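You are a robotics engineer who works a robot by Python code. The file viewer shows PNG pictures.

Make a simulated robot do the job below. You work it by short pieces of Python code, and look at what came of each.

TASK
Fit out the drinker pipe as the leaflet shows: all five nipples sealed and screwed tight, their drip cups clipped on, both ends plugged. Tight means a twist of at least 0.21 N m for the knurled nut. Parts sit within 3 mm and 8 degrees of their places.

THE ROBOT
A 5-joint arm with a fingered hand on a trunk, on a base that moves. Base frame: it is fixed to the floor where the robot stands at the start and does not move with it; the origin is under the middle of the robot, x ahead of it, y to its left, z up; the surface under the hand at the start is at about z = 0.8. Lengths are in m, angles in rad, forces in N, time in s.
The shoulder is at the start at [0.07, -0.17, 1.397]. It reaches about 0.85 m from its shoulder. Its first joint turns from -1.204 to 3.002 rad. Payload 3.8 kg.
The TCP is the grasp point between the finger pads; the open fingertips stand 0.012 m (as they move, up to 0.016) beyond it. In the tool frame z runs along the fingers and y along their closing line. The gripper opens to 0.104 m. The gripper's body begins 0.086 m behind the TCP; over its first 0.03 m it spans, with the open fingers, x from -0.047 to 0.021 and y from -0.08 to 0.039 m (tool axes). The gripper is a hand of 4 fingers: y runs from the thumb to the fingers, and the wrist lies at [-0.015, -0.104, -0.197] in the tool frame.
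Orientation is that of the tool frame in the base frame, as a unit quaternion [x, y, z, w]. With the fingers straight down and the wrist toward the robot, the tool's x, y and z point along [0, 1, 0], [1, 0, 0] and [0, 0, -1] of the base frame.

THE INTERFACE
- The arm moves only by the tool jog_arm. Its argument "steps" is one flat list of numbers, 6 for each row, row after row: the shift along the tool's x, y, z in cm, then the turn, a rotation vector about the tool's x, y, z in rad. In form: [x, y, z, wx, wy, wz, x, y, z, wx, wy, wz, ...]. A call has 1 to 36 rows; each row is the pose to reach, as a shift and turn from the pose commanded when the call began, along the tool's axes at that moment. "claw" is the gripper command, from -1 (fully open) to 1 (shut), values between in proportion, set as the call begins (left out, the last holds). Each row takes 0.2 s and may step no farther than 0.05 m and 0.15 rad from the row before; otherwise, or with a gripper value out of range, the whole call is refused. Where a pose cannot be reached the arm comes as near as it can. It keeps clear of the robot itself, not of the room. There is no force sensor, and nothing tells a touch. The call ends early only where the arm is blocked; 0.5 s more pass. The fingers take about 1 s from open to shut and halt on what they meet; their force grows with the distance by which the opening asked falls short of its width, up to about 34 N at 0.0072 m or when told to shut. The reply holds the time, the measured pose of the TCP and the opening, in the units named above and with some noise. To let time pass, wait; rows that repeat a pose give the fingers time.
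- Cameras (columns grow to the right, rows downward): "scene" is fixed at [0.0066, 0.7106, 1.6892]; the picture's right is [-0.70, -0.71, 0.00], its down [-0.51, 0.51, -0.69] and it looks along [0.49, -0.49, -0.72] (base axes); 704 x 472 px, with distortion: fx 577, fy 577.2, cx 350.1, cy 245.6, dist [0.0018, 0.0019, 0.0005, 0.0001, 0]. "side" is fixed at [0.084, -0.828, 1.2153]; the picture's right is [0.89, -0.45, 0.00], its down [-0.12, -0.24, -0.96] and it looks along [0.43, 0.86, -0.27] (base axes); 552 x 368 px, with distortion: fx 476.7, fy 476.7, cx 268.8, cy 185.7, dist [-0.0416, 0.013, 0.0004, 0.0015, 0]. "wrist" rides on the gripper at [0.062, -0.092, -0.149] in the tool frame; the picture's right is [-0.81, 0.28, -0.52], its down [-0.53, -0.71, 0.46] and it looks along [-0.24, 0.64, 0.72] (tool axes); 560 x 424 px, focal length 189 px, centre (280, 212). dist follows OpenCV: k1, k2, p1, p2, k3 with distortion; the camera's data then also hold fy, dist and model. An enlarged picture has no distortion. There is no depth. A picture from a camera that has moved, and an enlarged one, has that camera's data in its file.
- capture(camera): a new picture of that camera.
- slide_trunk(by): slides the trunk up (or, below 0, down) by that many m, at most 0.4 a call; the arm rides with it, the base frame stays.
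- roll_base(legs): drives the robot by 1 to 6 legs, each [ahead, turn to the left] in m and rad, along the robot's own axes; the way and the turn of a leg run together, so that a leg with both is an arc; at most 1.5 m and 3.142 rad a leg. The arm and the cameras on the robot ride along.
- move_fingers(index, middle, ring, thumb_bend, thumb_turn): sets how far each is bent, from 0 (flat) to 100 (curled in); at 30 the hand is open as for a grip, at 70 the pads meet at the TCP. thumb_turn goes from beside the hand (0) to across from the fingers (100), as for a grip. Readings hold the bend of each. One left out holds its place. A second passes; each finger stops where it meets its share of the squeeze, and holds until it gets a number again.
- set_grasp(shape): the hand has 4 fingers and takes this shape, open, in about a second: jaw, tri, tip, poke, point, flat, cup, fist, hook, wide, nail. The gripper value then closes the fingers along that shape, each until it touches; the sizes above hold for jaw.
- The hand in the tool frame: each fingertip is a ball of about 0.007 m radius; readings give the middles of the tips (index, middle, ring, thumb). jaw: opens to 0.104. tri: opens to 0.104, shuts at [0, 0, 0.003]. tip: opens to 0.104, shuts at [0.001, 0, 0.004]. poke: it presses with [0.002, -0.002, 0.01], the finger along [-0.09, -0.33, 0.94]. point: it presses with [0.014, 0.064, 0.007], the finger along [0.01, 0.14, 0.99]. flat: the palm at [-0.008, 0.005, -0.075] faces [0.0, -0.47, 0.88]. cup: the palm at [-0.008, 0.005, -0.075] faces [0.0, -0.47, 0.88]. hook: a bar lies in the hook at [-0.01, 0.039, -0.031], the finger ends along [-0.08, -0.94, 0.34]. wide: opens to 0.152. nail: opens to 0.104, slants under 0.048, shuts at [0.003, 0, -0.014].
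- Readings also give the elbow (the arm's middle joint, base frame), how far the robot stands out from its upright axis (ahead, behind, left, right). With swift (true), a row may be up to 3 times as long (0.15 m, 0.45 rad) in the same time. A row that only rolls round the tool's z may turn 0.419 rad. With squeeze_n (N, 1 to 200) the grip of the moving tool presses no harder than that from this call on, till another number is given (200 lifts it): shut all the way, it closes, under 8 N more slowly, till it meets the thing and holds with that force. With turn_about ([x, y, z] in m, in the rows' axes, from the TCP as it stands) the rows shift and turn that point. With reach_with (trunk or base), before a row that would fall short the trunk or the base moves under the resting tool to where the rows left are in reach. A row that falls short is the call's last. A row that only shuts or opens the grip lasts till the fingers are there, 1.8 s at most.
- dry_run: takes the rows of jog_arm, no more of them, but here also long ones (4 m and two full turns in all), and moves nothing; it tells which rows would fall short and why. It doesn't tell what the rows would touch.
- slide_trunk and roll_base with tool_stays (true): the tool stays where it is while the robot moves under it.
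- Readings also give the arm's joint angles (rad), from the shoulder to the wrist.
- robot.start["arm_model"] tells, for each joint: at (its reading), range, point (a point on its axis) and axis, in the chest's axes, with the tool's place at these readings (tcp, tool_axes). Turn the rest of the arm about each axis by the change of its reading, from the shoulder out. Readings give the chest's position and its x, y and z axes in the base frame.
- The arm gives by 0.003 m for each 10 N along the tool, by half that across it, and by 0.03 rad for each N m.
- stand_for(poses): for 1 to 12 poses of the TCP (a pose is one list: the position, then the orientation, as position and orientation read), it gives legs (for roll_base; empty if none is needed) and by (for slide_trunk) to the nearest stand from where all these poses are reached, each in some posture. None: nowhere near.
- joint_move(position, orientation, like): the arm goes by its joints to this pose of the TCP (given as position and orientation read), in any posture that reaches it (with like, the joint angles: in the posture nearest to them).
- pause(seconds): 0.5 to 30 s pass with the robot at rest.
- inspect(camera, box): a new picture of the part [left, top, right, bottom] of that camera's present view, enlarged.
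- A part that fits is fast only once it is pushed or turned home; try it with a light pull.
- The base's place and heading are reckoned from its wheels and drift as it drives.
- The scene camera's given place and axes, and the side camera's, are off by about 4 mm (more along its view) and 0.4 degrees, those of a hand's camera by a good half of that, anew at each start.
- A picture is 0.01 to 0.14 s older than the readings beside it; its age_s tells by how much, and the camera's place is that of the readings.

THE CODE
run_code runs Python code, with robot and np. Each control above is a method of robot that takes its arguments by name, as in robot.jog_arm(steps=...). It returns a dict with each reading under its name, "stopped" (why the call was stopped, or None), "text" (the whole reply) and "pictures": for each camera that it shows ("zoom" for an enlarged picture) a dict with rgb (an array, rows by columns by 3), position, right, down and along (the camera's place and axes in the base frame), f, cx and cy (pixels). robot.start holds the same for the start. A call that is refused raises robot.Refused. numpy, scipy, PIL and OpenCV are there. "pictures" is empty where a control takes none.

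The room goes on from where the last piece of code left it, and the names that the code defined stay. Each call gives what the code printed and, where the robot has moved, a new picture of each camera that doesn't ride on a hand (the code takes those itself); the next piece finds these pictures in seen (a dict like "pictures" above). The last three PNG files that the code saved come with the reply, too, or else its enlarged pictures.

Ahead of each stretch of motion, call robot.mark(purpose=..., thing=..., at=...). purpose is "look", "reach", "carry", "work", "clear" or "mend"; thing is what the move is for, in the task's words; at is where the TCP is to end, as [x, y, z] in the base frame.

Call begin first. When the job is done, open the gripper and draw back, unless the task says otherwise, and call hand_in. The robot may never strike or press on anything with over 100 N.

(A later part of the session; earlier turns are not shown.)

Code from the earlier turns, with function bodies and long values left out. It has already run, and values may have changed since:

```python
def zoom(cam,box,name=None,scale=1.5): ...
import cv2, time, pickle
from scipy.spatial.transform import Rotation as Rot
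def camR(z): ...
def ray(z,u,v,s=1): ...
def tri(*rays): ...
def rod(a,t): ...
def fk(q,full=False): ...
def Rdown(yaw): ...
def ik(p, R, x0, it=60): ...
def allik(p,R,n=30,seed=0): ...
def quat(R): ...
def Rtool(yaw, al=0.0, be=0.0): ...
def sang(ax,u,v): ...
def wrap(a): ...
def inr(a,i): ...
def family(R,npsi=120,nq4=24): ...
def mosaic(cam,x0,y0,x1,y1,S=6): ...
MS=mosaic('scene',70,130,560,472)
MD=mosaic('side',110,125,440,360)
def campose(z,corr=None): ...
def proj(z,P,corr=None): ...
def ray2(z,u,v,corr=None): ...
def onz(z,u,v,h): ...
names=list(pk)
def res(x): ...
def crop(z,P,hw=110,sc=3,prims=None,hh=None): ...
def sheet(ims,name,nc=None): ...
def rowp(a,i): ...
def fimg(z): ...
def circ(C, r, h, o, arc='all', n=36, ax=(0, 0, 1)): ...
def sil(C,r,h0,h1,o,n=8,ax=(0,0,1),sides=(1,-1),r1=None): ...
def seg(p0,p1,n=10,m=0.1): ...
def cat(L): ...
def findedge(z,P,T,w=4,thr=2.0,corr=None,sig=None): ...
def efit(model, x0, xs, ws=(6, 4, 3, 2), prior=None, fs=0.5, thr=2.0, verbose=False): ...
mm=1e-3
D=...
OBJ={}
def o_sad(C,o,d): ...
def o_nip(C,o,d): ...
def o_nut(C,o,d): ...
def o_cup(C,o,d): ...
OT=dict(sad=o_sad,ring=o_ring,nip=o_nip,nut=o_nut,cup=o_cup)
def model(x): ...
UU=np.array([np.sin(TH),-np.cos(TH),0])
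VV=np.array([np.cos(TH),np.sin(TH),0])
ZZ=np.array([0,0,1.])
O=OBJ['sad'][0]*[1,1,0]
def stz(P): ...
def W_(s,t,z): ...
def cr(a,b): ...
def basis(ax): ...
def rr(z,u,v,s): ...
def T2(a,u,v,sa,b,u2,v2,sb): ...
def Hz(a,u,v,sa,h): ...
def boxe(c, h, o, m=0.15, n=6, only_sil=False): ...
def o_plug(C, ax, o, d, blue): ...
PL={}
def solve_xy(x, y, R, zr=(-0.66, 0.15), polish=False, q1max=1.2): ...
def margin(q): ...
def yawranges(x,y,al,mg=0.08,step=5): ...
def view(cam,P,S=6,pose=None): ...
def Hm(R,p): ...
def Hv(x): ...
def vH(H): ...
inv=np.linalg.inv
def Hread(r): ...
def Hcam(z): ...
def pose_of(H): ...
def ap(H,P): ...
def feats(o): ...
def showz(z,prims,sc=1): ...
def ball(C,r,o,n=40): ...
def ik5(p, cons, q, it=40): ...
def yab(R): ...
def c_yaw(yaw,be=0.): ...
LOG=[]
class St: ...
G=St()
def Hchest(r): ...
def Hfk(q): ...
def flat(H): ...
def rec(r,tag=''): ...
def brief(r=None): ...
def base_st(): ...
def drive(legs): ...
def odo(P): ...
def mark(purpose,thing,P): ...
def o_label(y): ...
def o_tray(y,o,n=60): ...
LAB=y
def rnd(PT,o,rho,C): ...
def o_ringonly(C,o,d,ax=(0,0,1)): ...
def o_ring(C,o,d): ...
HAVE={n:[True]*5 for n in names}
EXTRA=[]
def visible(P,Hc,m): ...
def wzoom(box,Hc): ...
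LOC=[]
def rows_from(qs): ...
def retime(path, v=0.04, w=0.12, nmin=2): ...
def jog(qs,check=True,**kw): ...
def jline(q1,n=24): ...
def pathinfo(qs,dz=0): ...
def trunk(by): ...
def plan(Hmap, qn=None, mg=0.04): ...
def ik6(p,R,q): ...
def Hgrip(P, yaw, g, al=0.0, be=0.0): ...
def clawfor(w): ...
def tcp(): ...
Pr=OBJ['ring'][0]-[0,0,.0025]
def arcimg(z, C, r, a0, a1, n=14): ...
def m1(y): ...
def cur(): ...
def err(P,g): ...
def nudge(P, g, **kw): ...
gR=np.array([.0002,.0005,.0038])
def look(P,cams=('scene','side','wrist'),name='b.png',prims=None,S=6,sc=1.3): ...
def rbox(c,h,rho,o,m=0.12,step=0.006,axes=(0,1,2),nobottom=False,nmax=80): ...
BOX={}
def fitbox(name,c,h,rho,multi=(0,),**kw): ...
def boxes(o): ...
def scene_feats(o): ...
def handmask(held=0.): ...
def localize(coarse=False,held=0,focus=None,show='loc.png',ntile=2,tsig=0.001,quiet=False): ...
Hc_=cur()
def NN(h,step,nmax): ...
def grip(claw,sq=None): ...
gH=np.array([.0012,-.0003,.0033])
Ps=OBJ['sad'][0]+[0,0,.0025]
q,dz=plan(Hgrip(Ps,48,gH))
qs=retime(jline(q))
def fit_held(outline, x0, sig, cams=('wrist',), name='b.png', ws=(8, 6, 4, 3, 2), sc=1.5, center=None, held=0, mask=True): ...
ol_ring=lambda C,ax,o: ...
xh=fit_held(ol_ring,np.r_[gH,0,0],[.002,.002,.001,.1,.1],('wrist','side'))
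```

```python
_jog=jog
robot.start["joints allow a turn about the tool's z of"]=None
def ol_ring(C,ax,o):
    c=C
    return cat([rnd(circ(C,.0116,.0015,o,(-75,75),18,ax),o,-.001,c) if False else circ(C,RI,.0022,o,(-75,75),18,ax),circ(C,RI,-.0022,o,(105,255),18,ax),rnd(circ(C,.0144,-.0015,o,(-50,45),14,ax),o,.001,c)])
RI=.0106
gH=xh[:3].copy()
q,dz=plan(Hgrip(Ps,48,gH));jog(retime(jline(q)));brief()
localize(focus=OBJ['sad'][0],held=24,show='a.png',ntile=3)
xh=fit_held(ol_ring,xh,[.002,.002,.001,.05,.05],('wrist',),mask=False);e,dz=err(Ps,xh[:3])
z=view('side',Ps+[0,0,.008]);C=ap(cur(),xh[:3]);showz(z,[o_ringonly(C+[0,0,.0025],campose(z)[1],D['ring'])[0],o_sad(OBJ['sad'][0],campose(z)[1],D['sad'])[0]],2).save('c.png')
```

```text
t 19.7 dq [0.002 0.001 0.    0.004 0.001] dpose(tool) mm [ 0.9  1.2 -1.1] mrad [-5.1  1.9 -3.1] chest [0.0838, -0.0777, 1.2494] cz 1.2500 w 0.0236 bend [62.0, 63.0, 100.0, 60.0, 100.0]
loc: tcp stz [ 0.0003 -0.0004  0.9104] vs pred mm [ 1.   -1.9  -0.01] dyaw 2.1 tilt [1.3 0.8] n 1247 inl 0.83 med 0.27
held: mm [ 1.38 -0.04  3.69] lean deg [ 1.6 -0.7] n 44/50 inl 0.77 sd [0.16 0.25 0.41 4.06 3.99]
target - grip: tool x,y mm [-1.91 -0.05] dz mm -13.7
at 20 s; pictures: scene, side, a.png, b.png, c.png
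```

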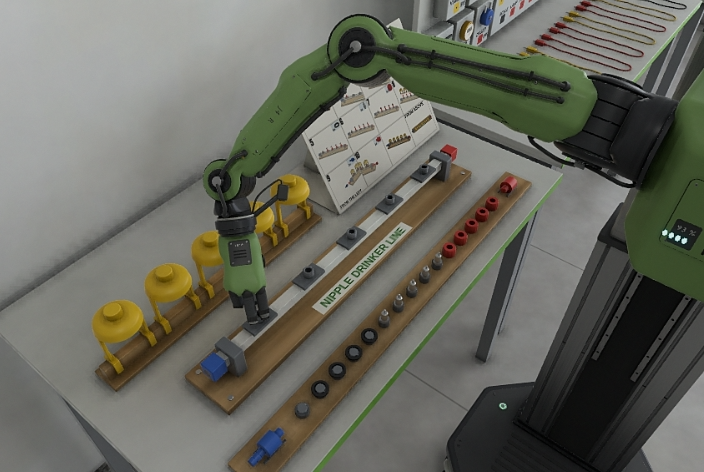

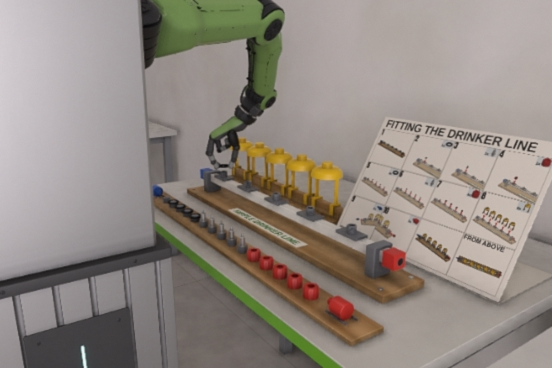

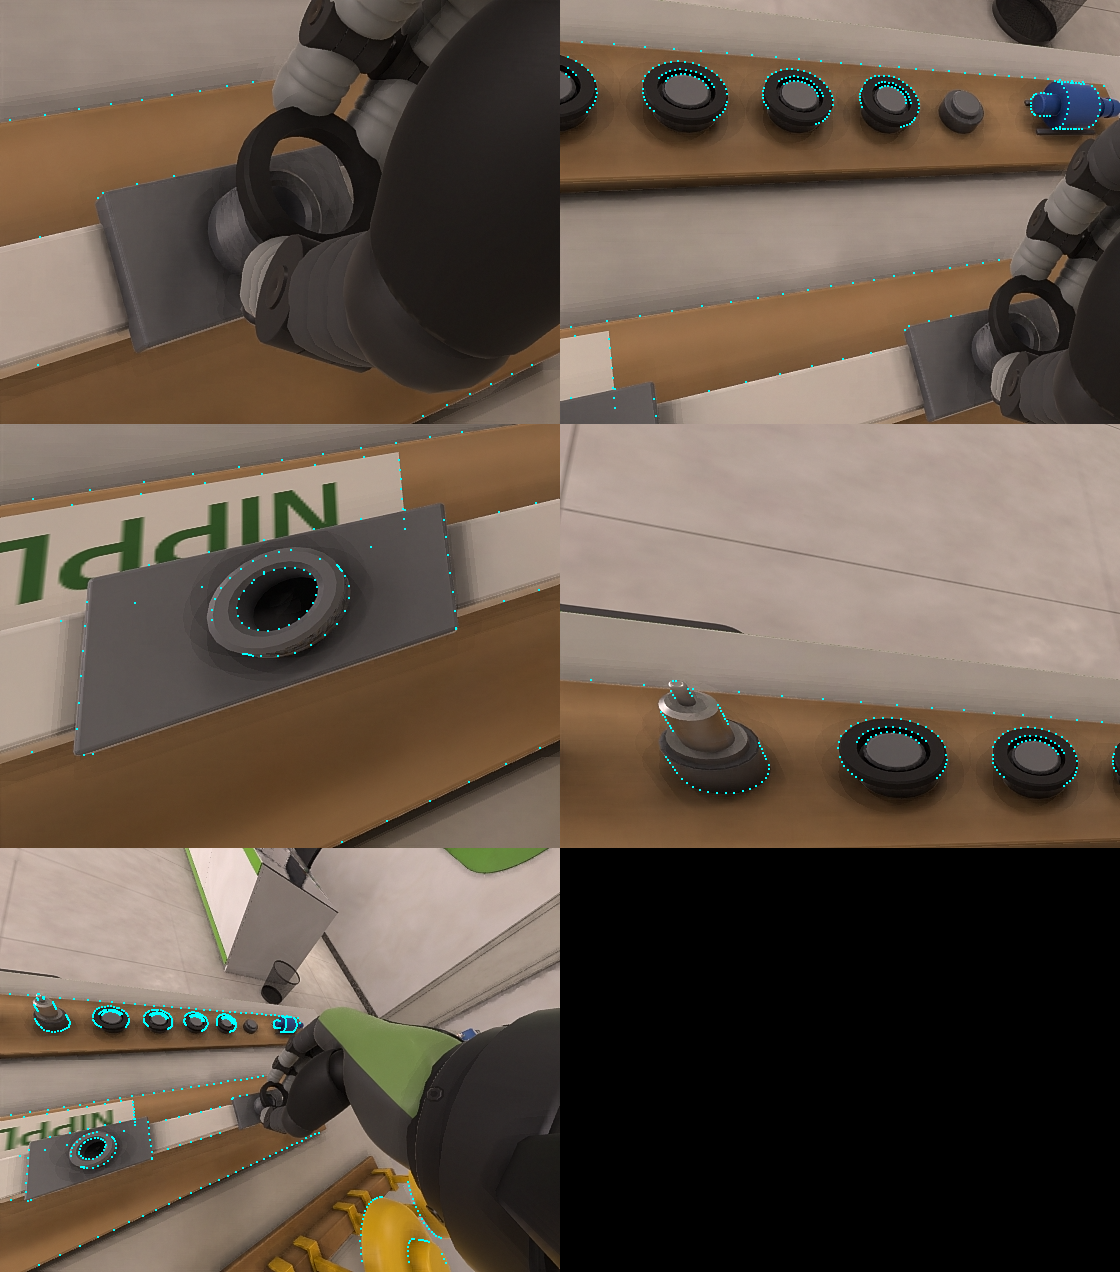

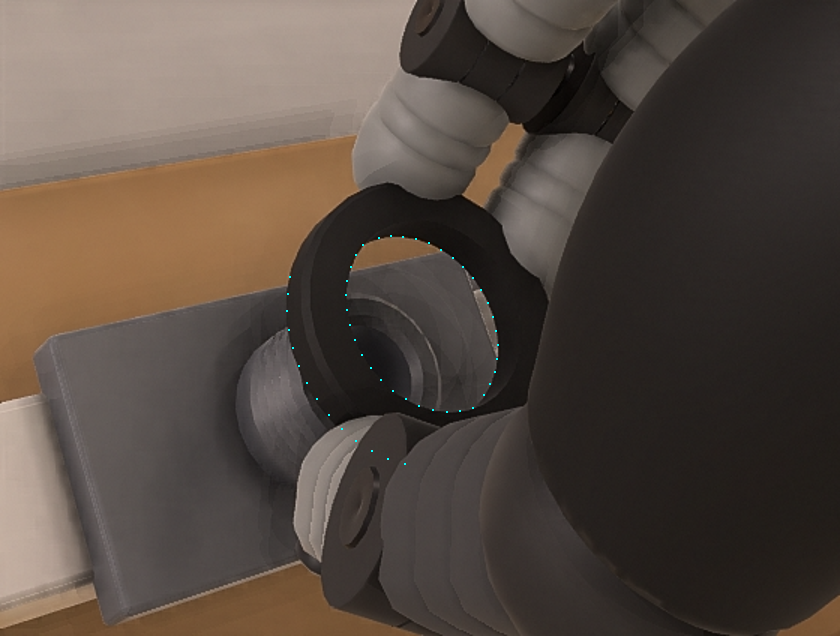

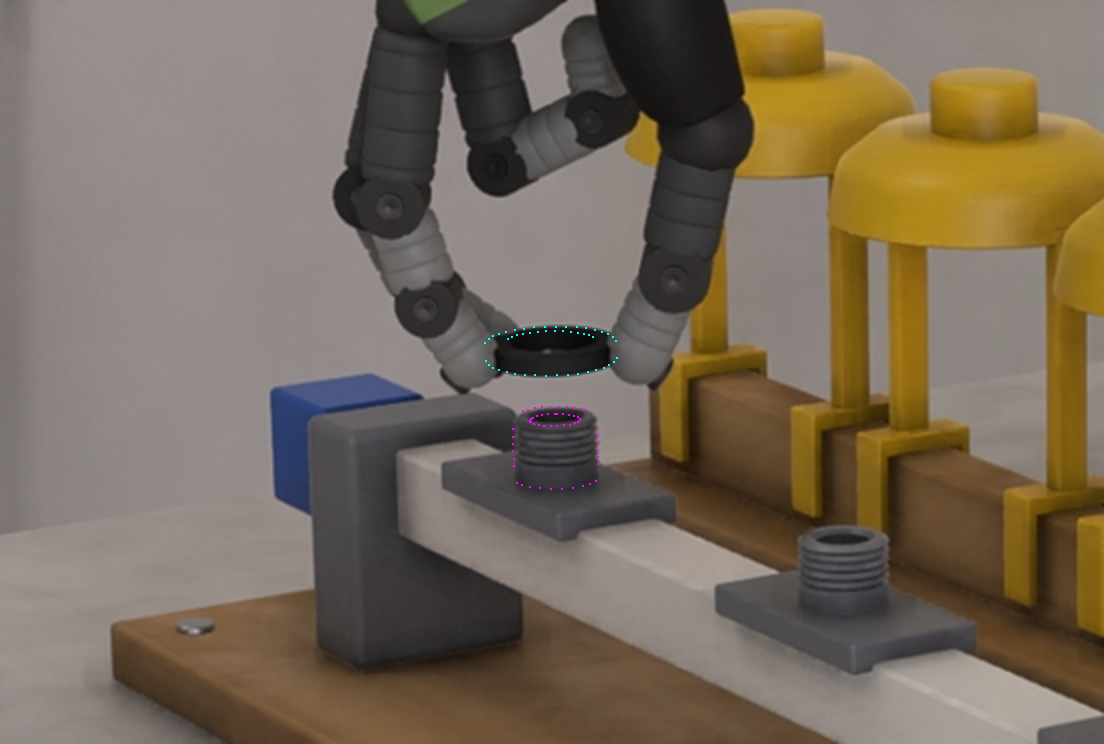

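```python
dz=nudge(Ps,xh[:3]);brief()
localize(focus=OBJ['sad'][0],held=24,show=None,ntile=2)
xh=fit_held(ol_ring,xh,[.002,.002,.0005,.05,.05],('wrist',),mask=False,name=None);e,dz=err(Ps,xh[:3])
if np.hypot(*e)<0.0007:
    trunk(dz-0.0092);brief()
    localize(focus=OBJ['sad'][0],held=24,show=None,ntile=2)
    xh=fit_held(ol_ring,xh,[.002,.002,.0005,.05,.05],('wrist',),mask=False,name=None);e,dz=err(Ps,xh[:3])
look(OBJ['sad'][0],('side','wrist'),sc=1.6)
```

```text
nudge dq [ 0.0019  0.0034 -0.0075  0.0081  0.0038] z moves mm 2.6
t 20.3 dq [0.002 0.001 0.003 0.003 0.   ] dpose(tool) mm [ 0.6  0.7 -0.7] mrad [-5.1  1.9 -3.1] chest [0.0838, -0.0778, 1.2494] cz 1.2500 w 0.0236 bend [62.0, 63.0, 100.0, 60.0, 100.0]
loc: tcp stz [-0.0012  0.0008  0.913 ] vs pred mm [-0.11 -0.11 -0.06] dyaw -0.4 tilt [1.1 0.7] n 1223 inl 0.85 med 0.25
held: mm [ 1.39 -0.05  3.66] lean deg [ 1.6 -0.7] n 45/50 inl 0.82 sd [0.13 0.2  0.34 3.69 3.69]
target - grip: tool x,y mm [ 0.   -0.14] dz mm -16.3
t 21.3 dq [ 0.003  0.001 -0.001  0.007  0.   ] dpose(tool) mm [ 0.3 -0.2 -1.2] mrad [-5.3  2.3 -4.9] chest [0.0828, -0.0784, 1.2251] cz 1.2246 w 0.0235 bend [62.0, 63.0, 100.0, 60.0, 100.0]
loc: tcp stz [-0.0013  0.0012  0.8884] vs pred mm [-0.12  0.38  0.91] dyaw 0.6 tilt [1.1 0.2] n 969 inl 0.84 med 0.27
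held: mm [0.34 1.25 3.94] lean deg [ 3.4 -2.1] n 36/50 inl 0.61 sd [0.16 0.25 0.42 6.49 7.82]
target - grip: tool x,y mm [ 1.38 -1.24] dz mm 8.6
at 21 s; pictures: scene, side, b.png
```

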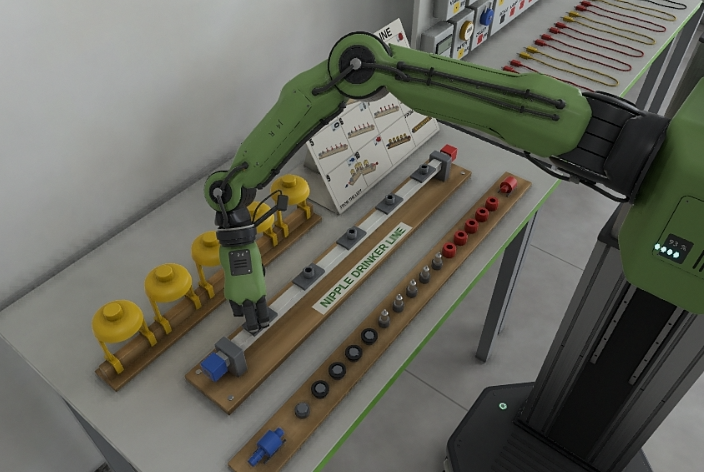

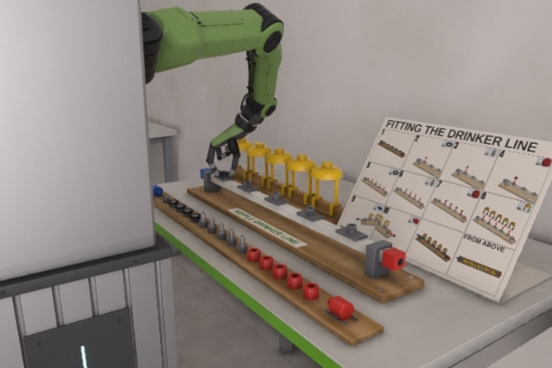

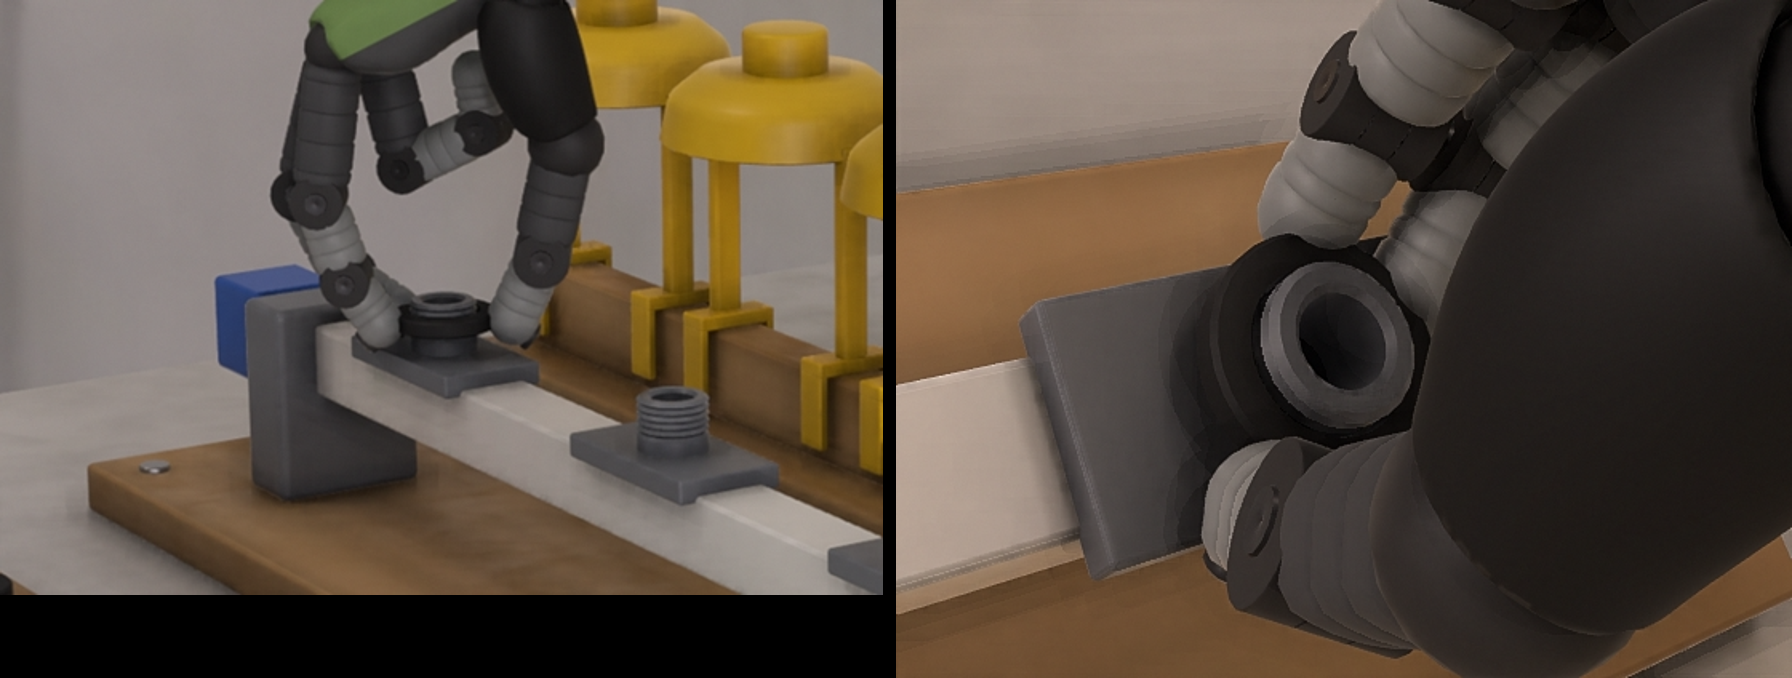

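```python
mark('clear','sealing ring 1',ap(cur(),[0,0,0]))
grip(clawfor(.040))
localize(focus=OBJ['sad'][0],held=24,show=None,ntile=2)
seat=OBJ['sad'][0]*[1,1,0]+[0,0,.8806]
look(OBJ['sad'][0],('side','wrist'),sc=1.6,prims=lambda o:[o_ringonly(seat,o,D['ring'])[0][::2]])
```

```text
grip t 22.6 w 0.0401 bend [55.0, 55.0, 96.0, 55.0, 100.0] tips [[0.0089, 0.0271, 0.0042], [-0.0091, 0.0264, 0.0042], [-0.025, -0.0065, -0.0564], [-0.0004, -0.0281, 0.0034]]
loc: tcp stz [-0.0009  0.0013  0.8879] vs pred mm [ 0.36  0.11 -0.47] dyaw -0.3 tilt [1.2 0.7] n 969 inl 0.82 med 0.27
at 23 s; pictures: scene, side, b.png
```

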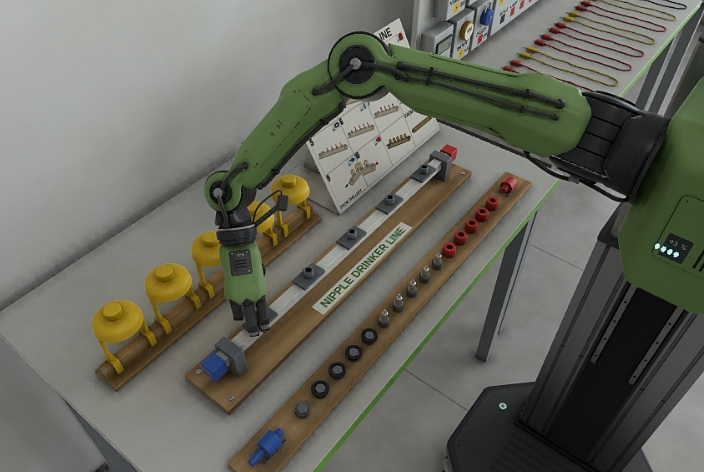

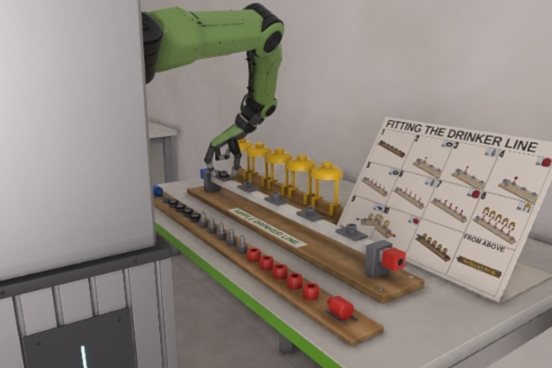

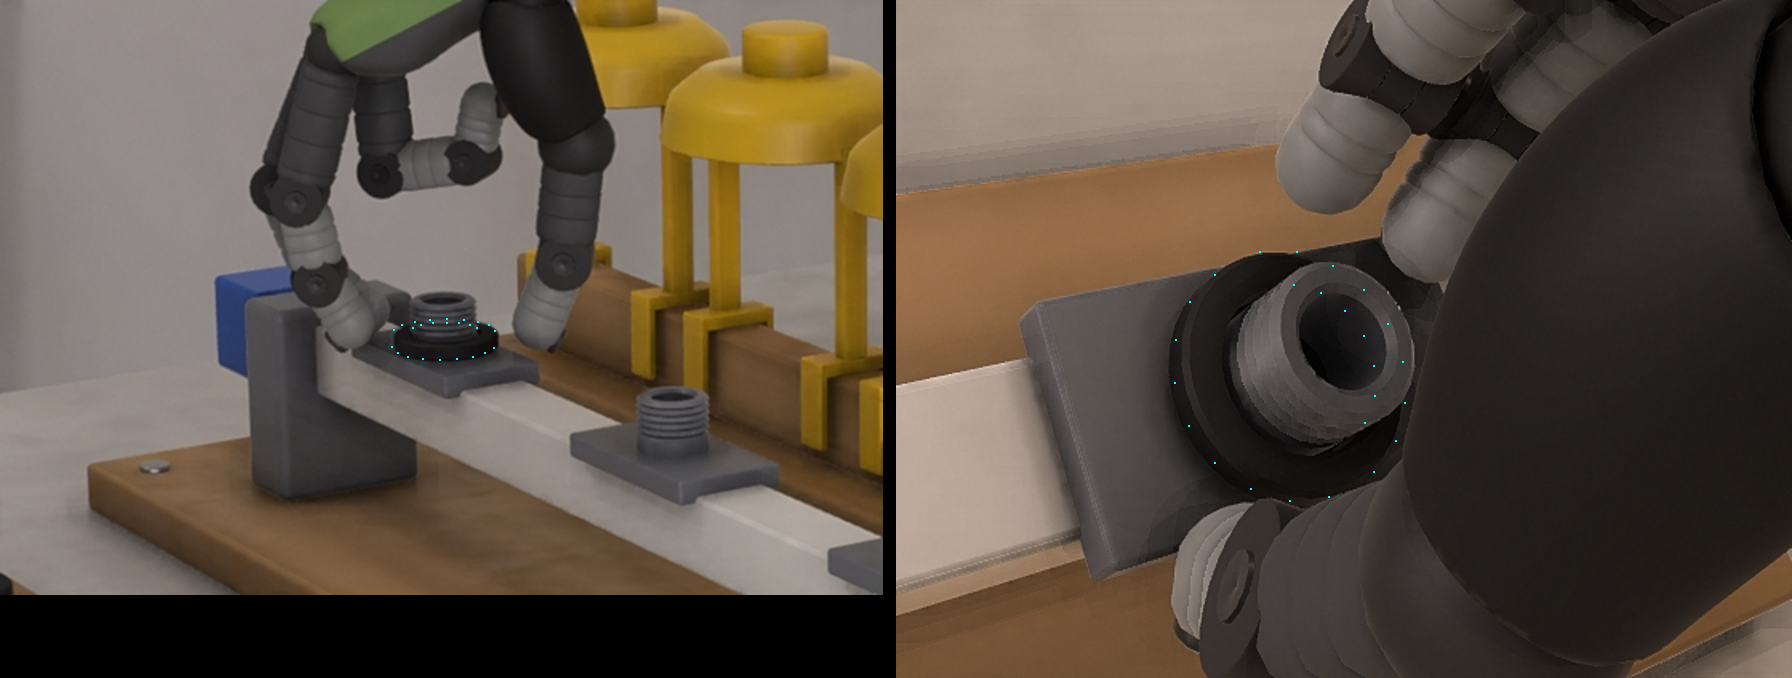

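```python
def o_sadring(i): 
    C=OBJ['sad'][i];s_=C*[1,1,0]+[0,0,.8806]
    return lambda o:cat([rnd(circ(s_,.0144,-.0039,o,(-70,70),12),o,.001,s_-[0,0,.0025])])
gN=np.array([.001,0,.004]);Pn=OBJ['nip'][0]*[1,1,0]+[0,0,.8355]
for yw in(10,20,25,30,35):
    s=plan(Hgrip(Pn,yw,gN));print(yw,s and (np.round(s[0],2),round(s[1],3)))
q,dz=plan(Hgrip(Pn,25,gN))
hov=.032
trunk(dz+hov)
mark('reach','nipple 1',Pn)
r=rec(robot.set_grasp(shape='tip'));print(r['fingertips'],r['bend'])
qs=retime(jline(q));P=pathinfo(qs);print(P)
jog(qs,claw=clawfor(.026));brief();print(G.last['fingertips'])
localize(focus=Pn,ntile=3,show='a.png');e,dz=err(Pn,gN)
tp=np.array(G.last['fingertips'])[[0,3]]
look(Pn+[0,0,.02],prims=lambda o:[np.vstack([ball(t_,.007,o)[0] for t_ in ap(cur(),tp)])])
```

```text
10 (array([-0.98,  1.13,  1.93, -0.25,  1.  ]), np.float64(0.127))
20 (array([-1.02,  1.24,  1.91, -0.12,  0.96]), np.float64(0.119))
25 (array([-1.04,  1.29,  1.9 , -0.06,  0.93]), np.float64(0.116))
30 (array([-1.06,  1.34,  1.88,  0.  ,  0.9 ]), np.float64(0.112))
35 (array([-1.08,  1.39,  1.87,  0.06,  0.87]), np.float64(0.109))
[[0.0012, 0.0573, 0.0026], [-0.0089, -0.0035, -0.0428], [-0.025, -0.0065, -0.0564], [0.0, -0.0594, 0.0013]] [31.0, 91.0, 95.0, 34.0, 97.0]
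path n 9 z [1.019 0.991 0.962 0.936 0.913 0.895 0.88  0.874 0.872] max tilt 1.6
[[ 0.0091 -0.0032  1.0193]
 [ 0.0278 -0.0134  0.9914]
 [ 0.0497 -0.0279  0.9624]
 [ 0.0726 -0.0459  0.9363]
 [ 0.0961 -0.0672  0.9134]
 [ 0.1199 -0.0917  0.8945]
 [ 0.1439 -0.1191  0.8803]
 [ 0.1605 -0.1397  0.8735]
 [ 0.1675 -0.1489  0.8715]]
t 28.3 dq [-0.001  0.004 -0.001  0.005  0.003] dpose(tool) mm [-0.7  0.2 -0.2] mrad [-0.7  2.8 -1.4] chest [0.083, -0.0779, 1.3723] cz 1.3722 w 0.0282 bend [60.0, 93.0, 95.0, 59.0, 100.0]
[[0.0006, 0.0197, 0.004], [-0.0096, -0.0042, -0.0476], [-0.0255, -0.0064, -0.0549], [-0.0003, -0.0209, 0.0034]]
loc: tcp stz [ 0.1664 -0.1485  0.8693] vs pred mm [-1.07  0.41 -2.21] dyaw -0.5 tilt [0.5 0.3] n 703 inl 0.77 med 0.40
target - grip: tool x,y mm [ 0.83 -0.8 ] dz mm -29.8
at 28 s; pictures: scene, side, a.png, b.png
```

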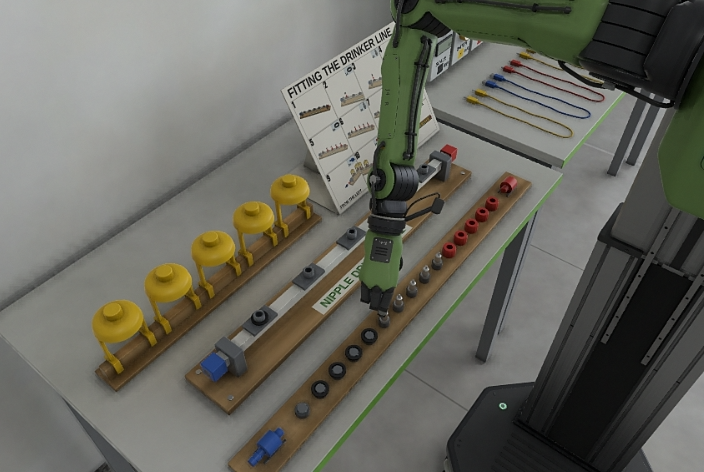

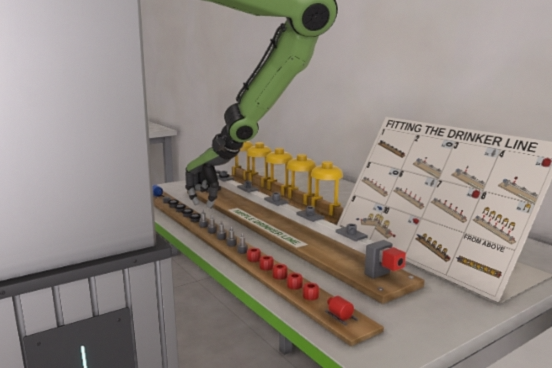

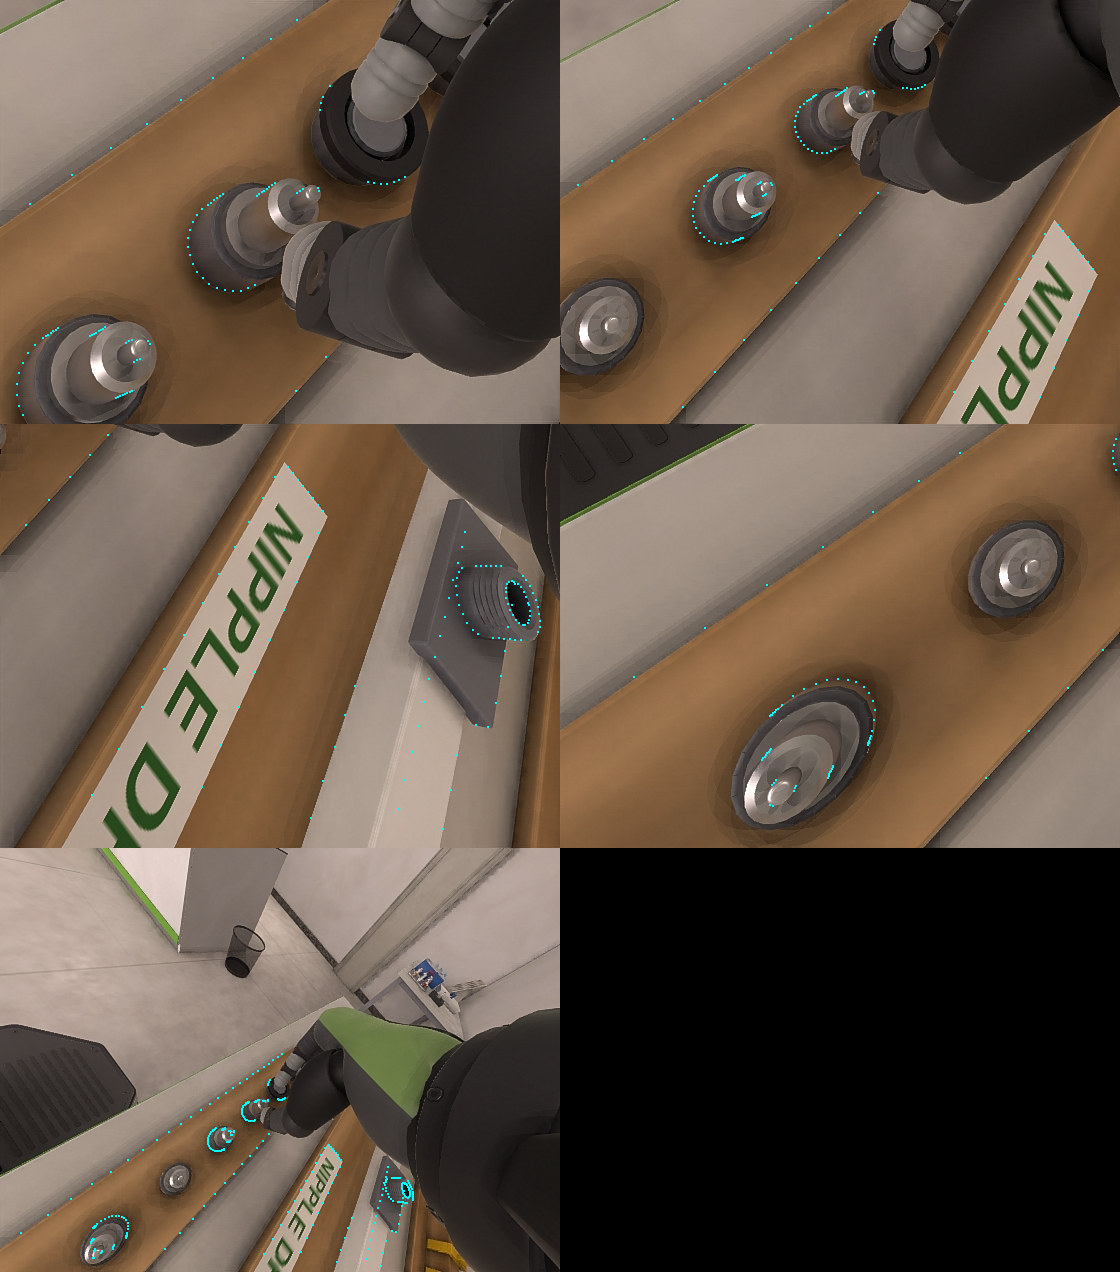

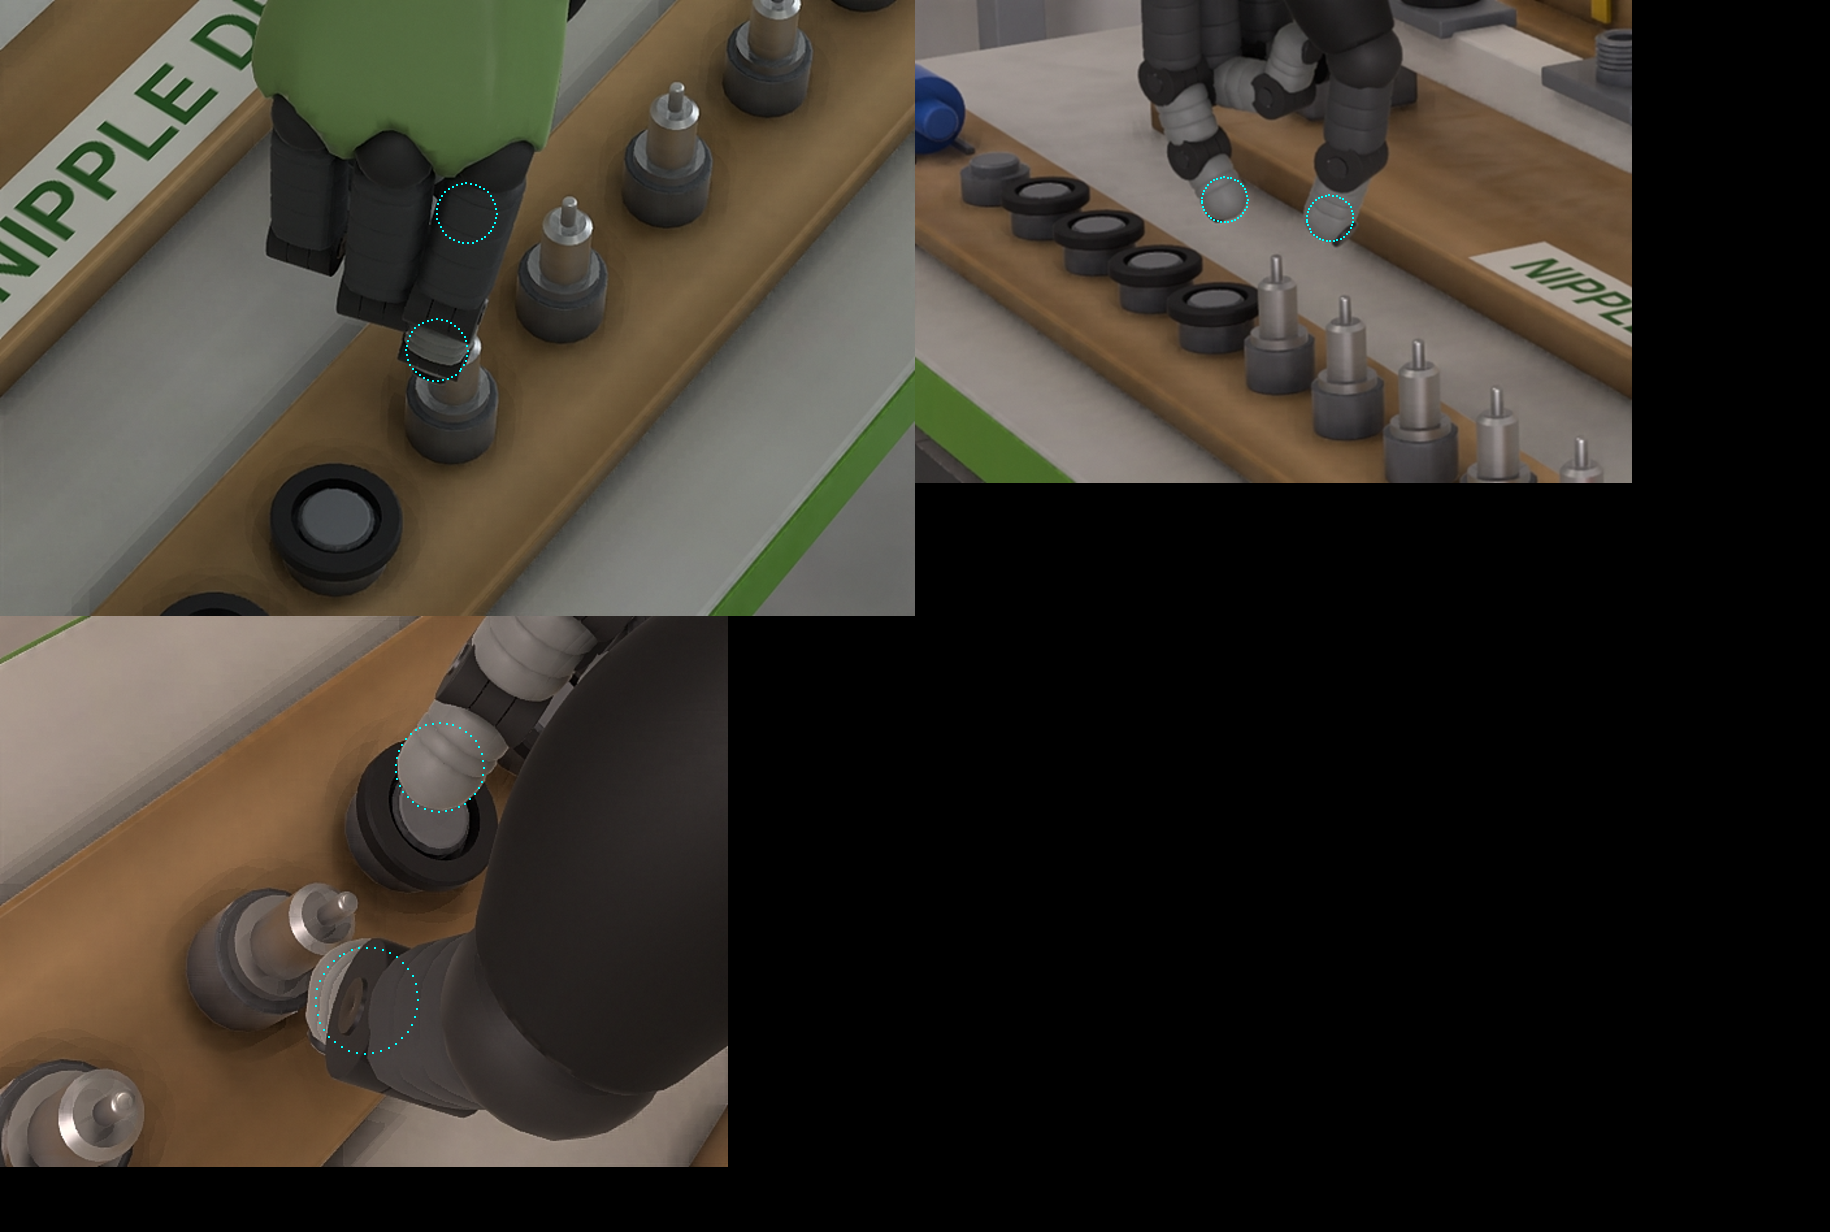

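```python
def sd_box(P,c,h): 
    d=np.abs(P-c)-h;return np.linalg.norm(np.maximum(d,0),axis=1)+np.minimum(d.max(1),0)
def sd_cyl(P,s,t,r,z0,z1):
    a=np.hypot(P[:,0]-s,P[:,1]-t)-r;b=np.abs(P[:,2]-(z0+z1)/2)-(z1-z0)/2;return np.hypot(np.maximum(a,0),np.maximum(b,0))+np.minimum(np.maximum(a,b),0)
FIT={n:[False]*5 for n in('ring','nip','nut','cup')};FIT['ring'][0]=True;FIT['plug']={'blue':False,'red':False}
def obstacles(P):
    o={}
    o['table']=sd_box(P,[.27,.12,.4],[.55,.345,.399])
    for n,(y,multi,kw) in BOX.items():
        if n=='pipe': o[n]=sd_box(P,[.26,0,.8598],[.36,.011,.011])
        else:
            for k,ds in enumerate(multi): o[n+str(k)]=sd_box(P,y[:3]+[ds,0,0],y[3:6])
    def cupd(s,t,top): return np.minimum(np.minimum(sd_cyl(P,s,t,.014,top-.014,top),sd_cyl(P,s,t,.041,top-.036,top-.015)),sd_box(P,[s,t,top-.075],[.044,.015,.04]))
    for i in range(5):
        s=stz(OBJ['ring'][i])[0];o['ringT%d'%i]=sd_cyl(P,s,-.15,.0155 if HAVE['ring'][i] else .012,.8,.824)
        s=stz(OBJ['nip'][i])[0];o['nipT%d'%i]=sd_cyl(P,s,-.15,.011,.8,.826)
        if HAVE['nip'][i]: o['nipT%d'%i]=np.minimum(o['nipT%d'%i],sd_cyl(P,s,-.15,.006,.8,.85))
        if HAVE['nut'][i]: o['nutT%d'%i]=sd_cyl(P,stz(OBJ['nut'][i])[0],-.15,.014,.8,.829)
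        if HAVE['cup'][i]: o['cupT%d'%i]=cupd(stz(OBJ['cup'][i])[0],.16,.946)
        d=sd_cyl(P,.13*i,0,.01,.87,.8905)
        if FIT['nip'][i]: d=np.minimum(d,sd_cyl(P,.13*i,0,.006,.87,.918))
        if FIT['nut'][i]: d=np.minimum(d,sd_cyl(P,.13*i,0,.014,.87,.904))
        o['sad%d'%i]=d
        if FIT['cup'][i]: o['cupF%d'%i]=cupd(.13*i,0,.985)
    for n,s in(('blue',-.148),('red',.653)):
        if HAVE['plug'][n]: o['plugT'+n]=sd_box(P,[s,-.15,.824],[.036 if n=='blue' else .021,.015,.015])
    if FIT['plug']['blue']: o['plugFblue']=sd_box(P,[-.155,0,.86],[.03,.015,.015])
    o['rack']=sd_box(P,[.045,.16,.815],[.275,.025,.02])
    a=np.arctan2(.136,.27);Q=P-[.57,.18,.935];Q=np.c_[Q[:,0],Q[:,1]*np.cos(a)-Q[:,2]*np.sin(a),Q[:,1]*np.sin(a)+Q[:,2]*np.cos(a)];o['leaflet']=sd_box(Q,[0,0,0],[.215,.005,.155])
    return o
def hand_spheres(w,shape):
    y=w/2+.007;L=[]
    def chain(pts):
        for a,b in zip(pts[:-1],pts[1:]):
            for t in np.linspace(0,1,4): L.append(np.array(a)*(1-t)+np.array(b)*t)
    xs={'tip':[.0006],'tri':[.009,-.009]}[shape]
    for x in xs: chain([(x,y,.004,.0075),(x,y*.8+.017,-.009,.009),(x+.002,y*.55+.031,-.035,.009),(x+.004,.033,-.08,.01)])
    for x in([-.009,-.026] if shape=='tip' else [-.026]): chain([(x,-.004,-.048,.008),(x,.028,-.036,.009),(x,.033,-.08,.01)])
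    chain([(0,-y,.0035,.0075),(0,-y*.85-.012,-.015,.009),(0,-y*.5-.028,-.05,.011),(0,-.035,-.09,.02)])
    chain([(-.013,.005,-.105,.036),(-.013,-.05,-.13,.04),(-.015,-.104,-.197,.05)]);L.append(np.array([.062,-.092,-.149,.025]))
    return np.array(L)
def clearance(qs,w,shape,dzs=(0,),held=(),skip=(),B=None,show=True):
    Hs=hand_spheres(w,shape)
    if len(held): Hs=np.vstack([Hs,held])
    best={}
    for k,q in enumerate(qs):
        for dz in dzs:
            BB=Hm(np.eye(3),[0,0,dz])@(G.B if B is None else B);p,R,pts,_=fk(q,True);Pw=np.vstack([ap(BB@Hm(R,p),Hs[:,:3]),ap(BB,np.linspace(pts[3],pts[2],6)),ap(BB,np.linspace(pts[2],pts[1],6))]);r=np.r_[Hs[:,3],[.05]*6,[.06]*6]
            Pw=np.c_[(Pw-O)@UU,(Pw-O)@VV,Pw[:,2]]
            for n,d in obstacles(Pw).items():
                if n not in skip: best[n]=min(best.get(n,(9,)),(float((d-r).min()),k))
    top=sorted(best.items(),key=lambda a:a[1])[:3]
    if show: print('clearance',[(n,round(d*1e3,1),k) for n,(d,k) in top])
    return top[0][1][0]
def dense(qs):
    qs=[G.q]+list(qs);return [a+(b-a)*t for a,b in zip(qs[:-1],qs[1:]) for t in(1/3,2/3,1)]
gN=np.array([.0002,-.0004,.0036])
e,dz=err(Pn,gN);dz=nudge(Pn,gN);clearance([G.q],.028,'tip',dzs=np.linspace(0,dz,6))
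trunk(dz);localize(focus=Pn,ntile=2,show=None);e,dz=err(Pn,gN)
if abs(e[0])<.0008 and abs(dz)<.0015:
    grip(1,8);HAVE['nip'][0]=False
look(Pn,sc=1.3)
```

```text
target - grip: tool x,y mm [ 1.63 -0.4 ] dz mm -30.2
nudge dq [-0.001  -0.0037  0.0038 -0.0036 -0.0039] z moves mm -0.2
clearance [('nipT0', 6.1, 0), ('nipT1', 8.7, 0), ('ringT4', 9.5, 0)]
loc: tcp stz [ 0.1673 -0.1512  0.8402] vs pred mm [-0.13 -1.36  1.14] dyaw -0.6 tilt [0.3 0.3] n 432 inl 0.76 med 0.43
target - grip: tool x,y mm [-1.18 -0.7 ] dz mm -1.1
at 30 s; pictures: scene, side, b.png
```

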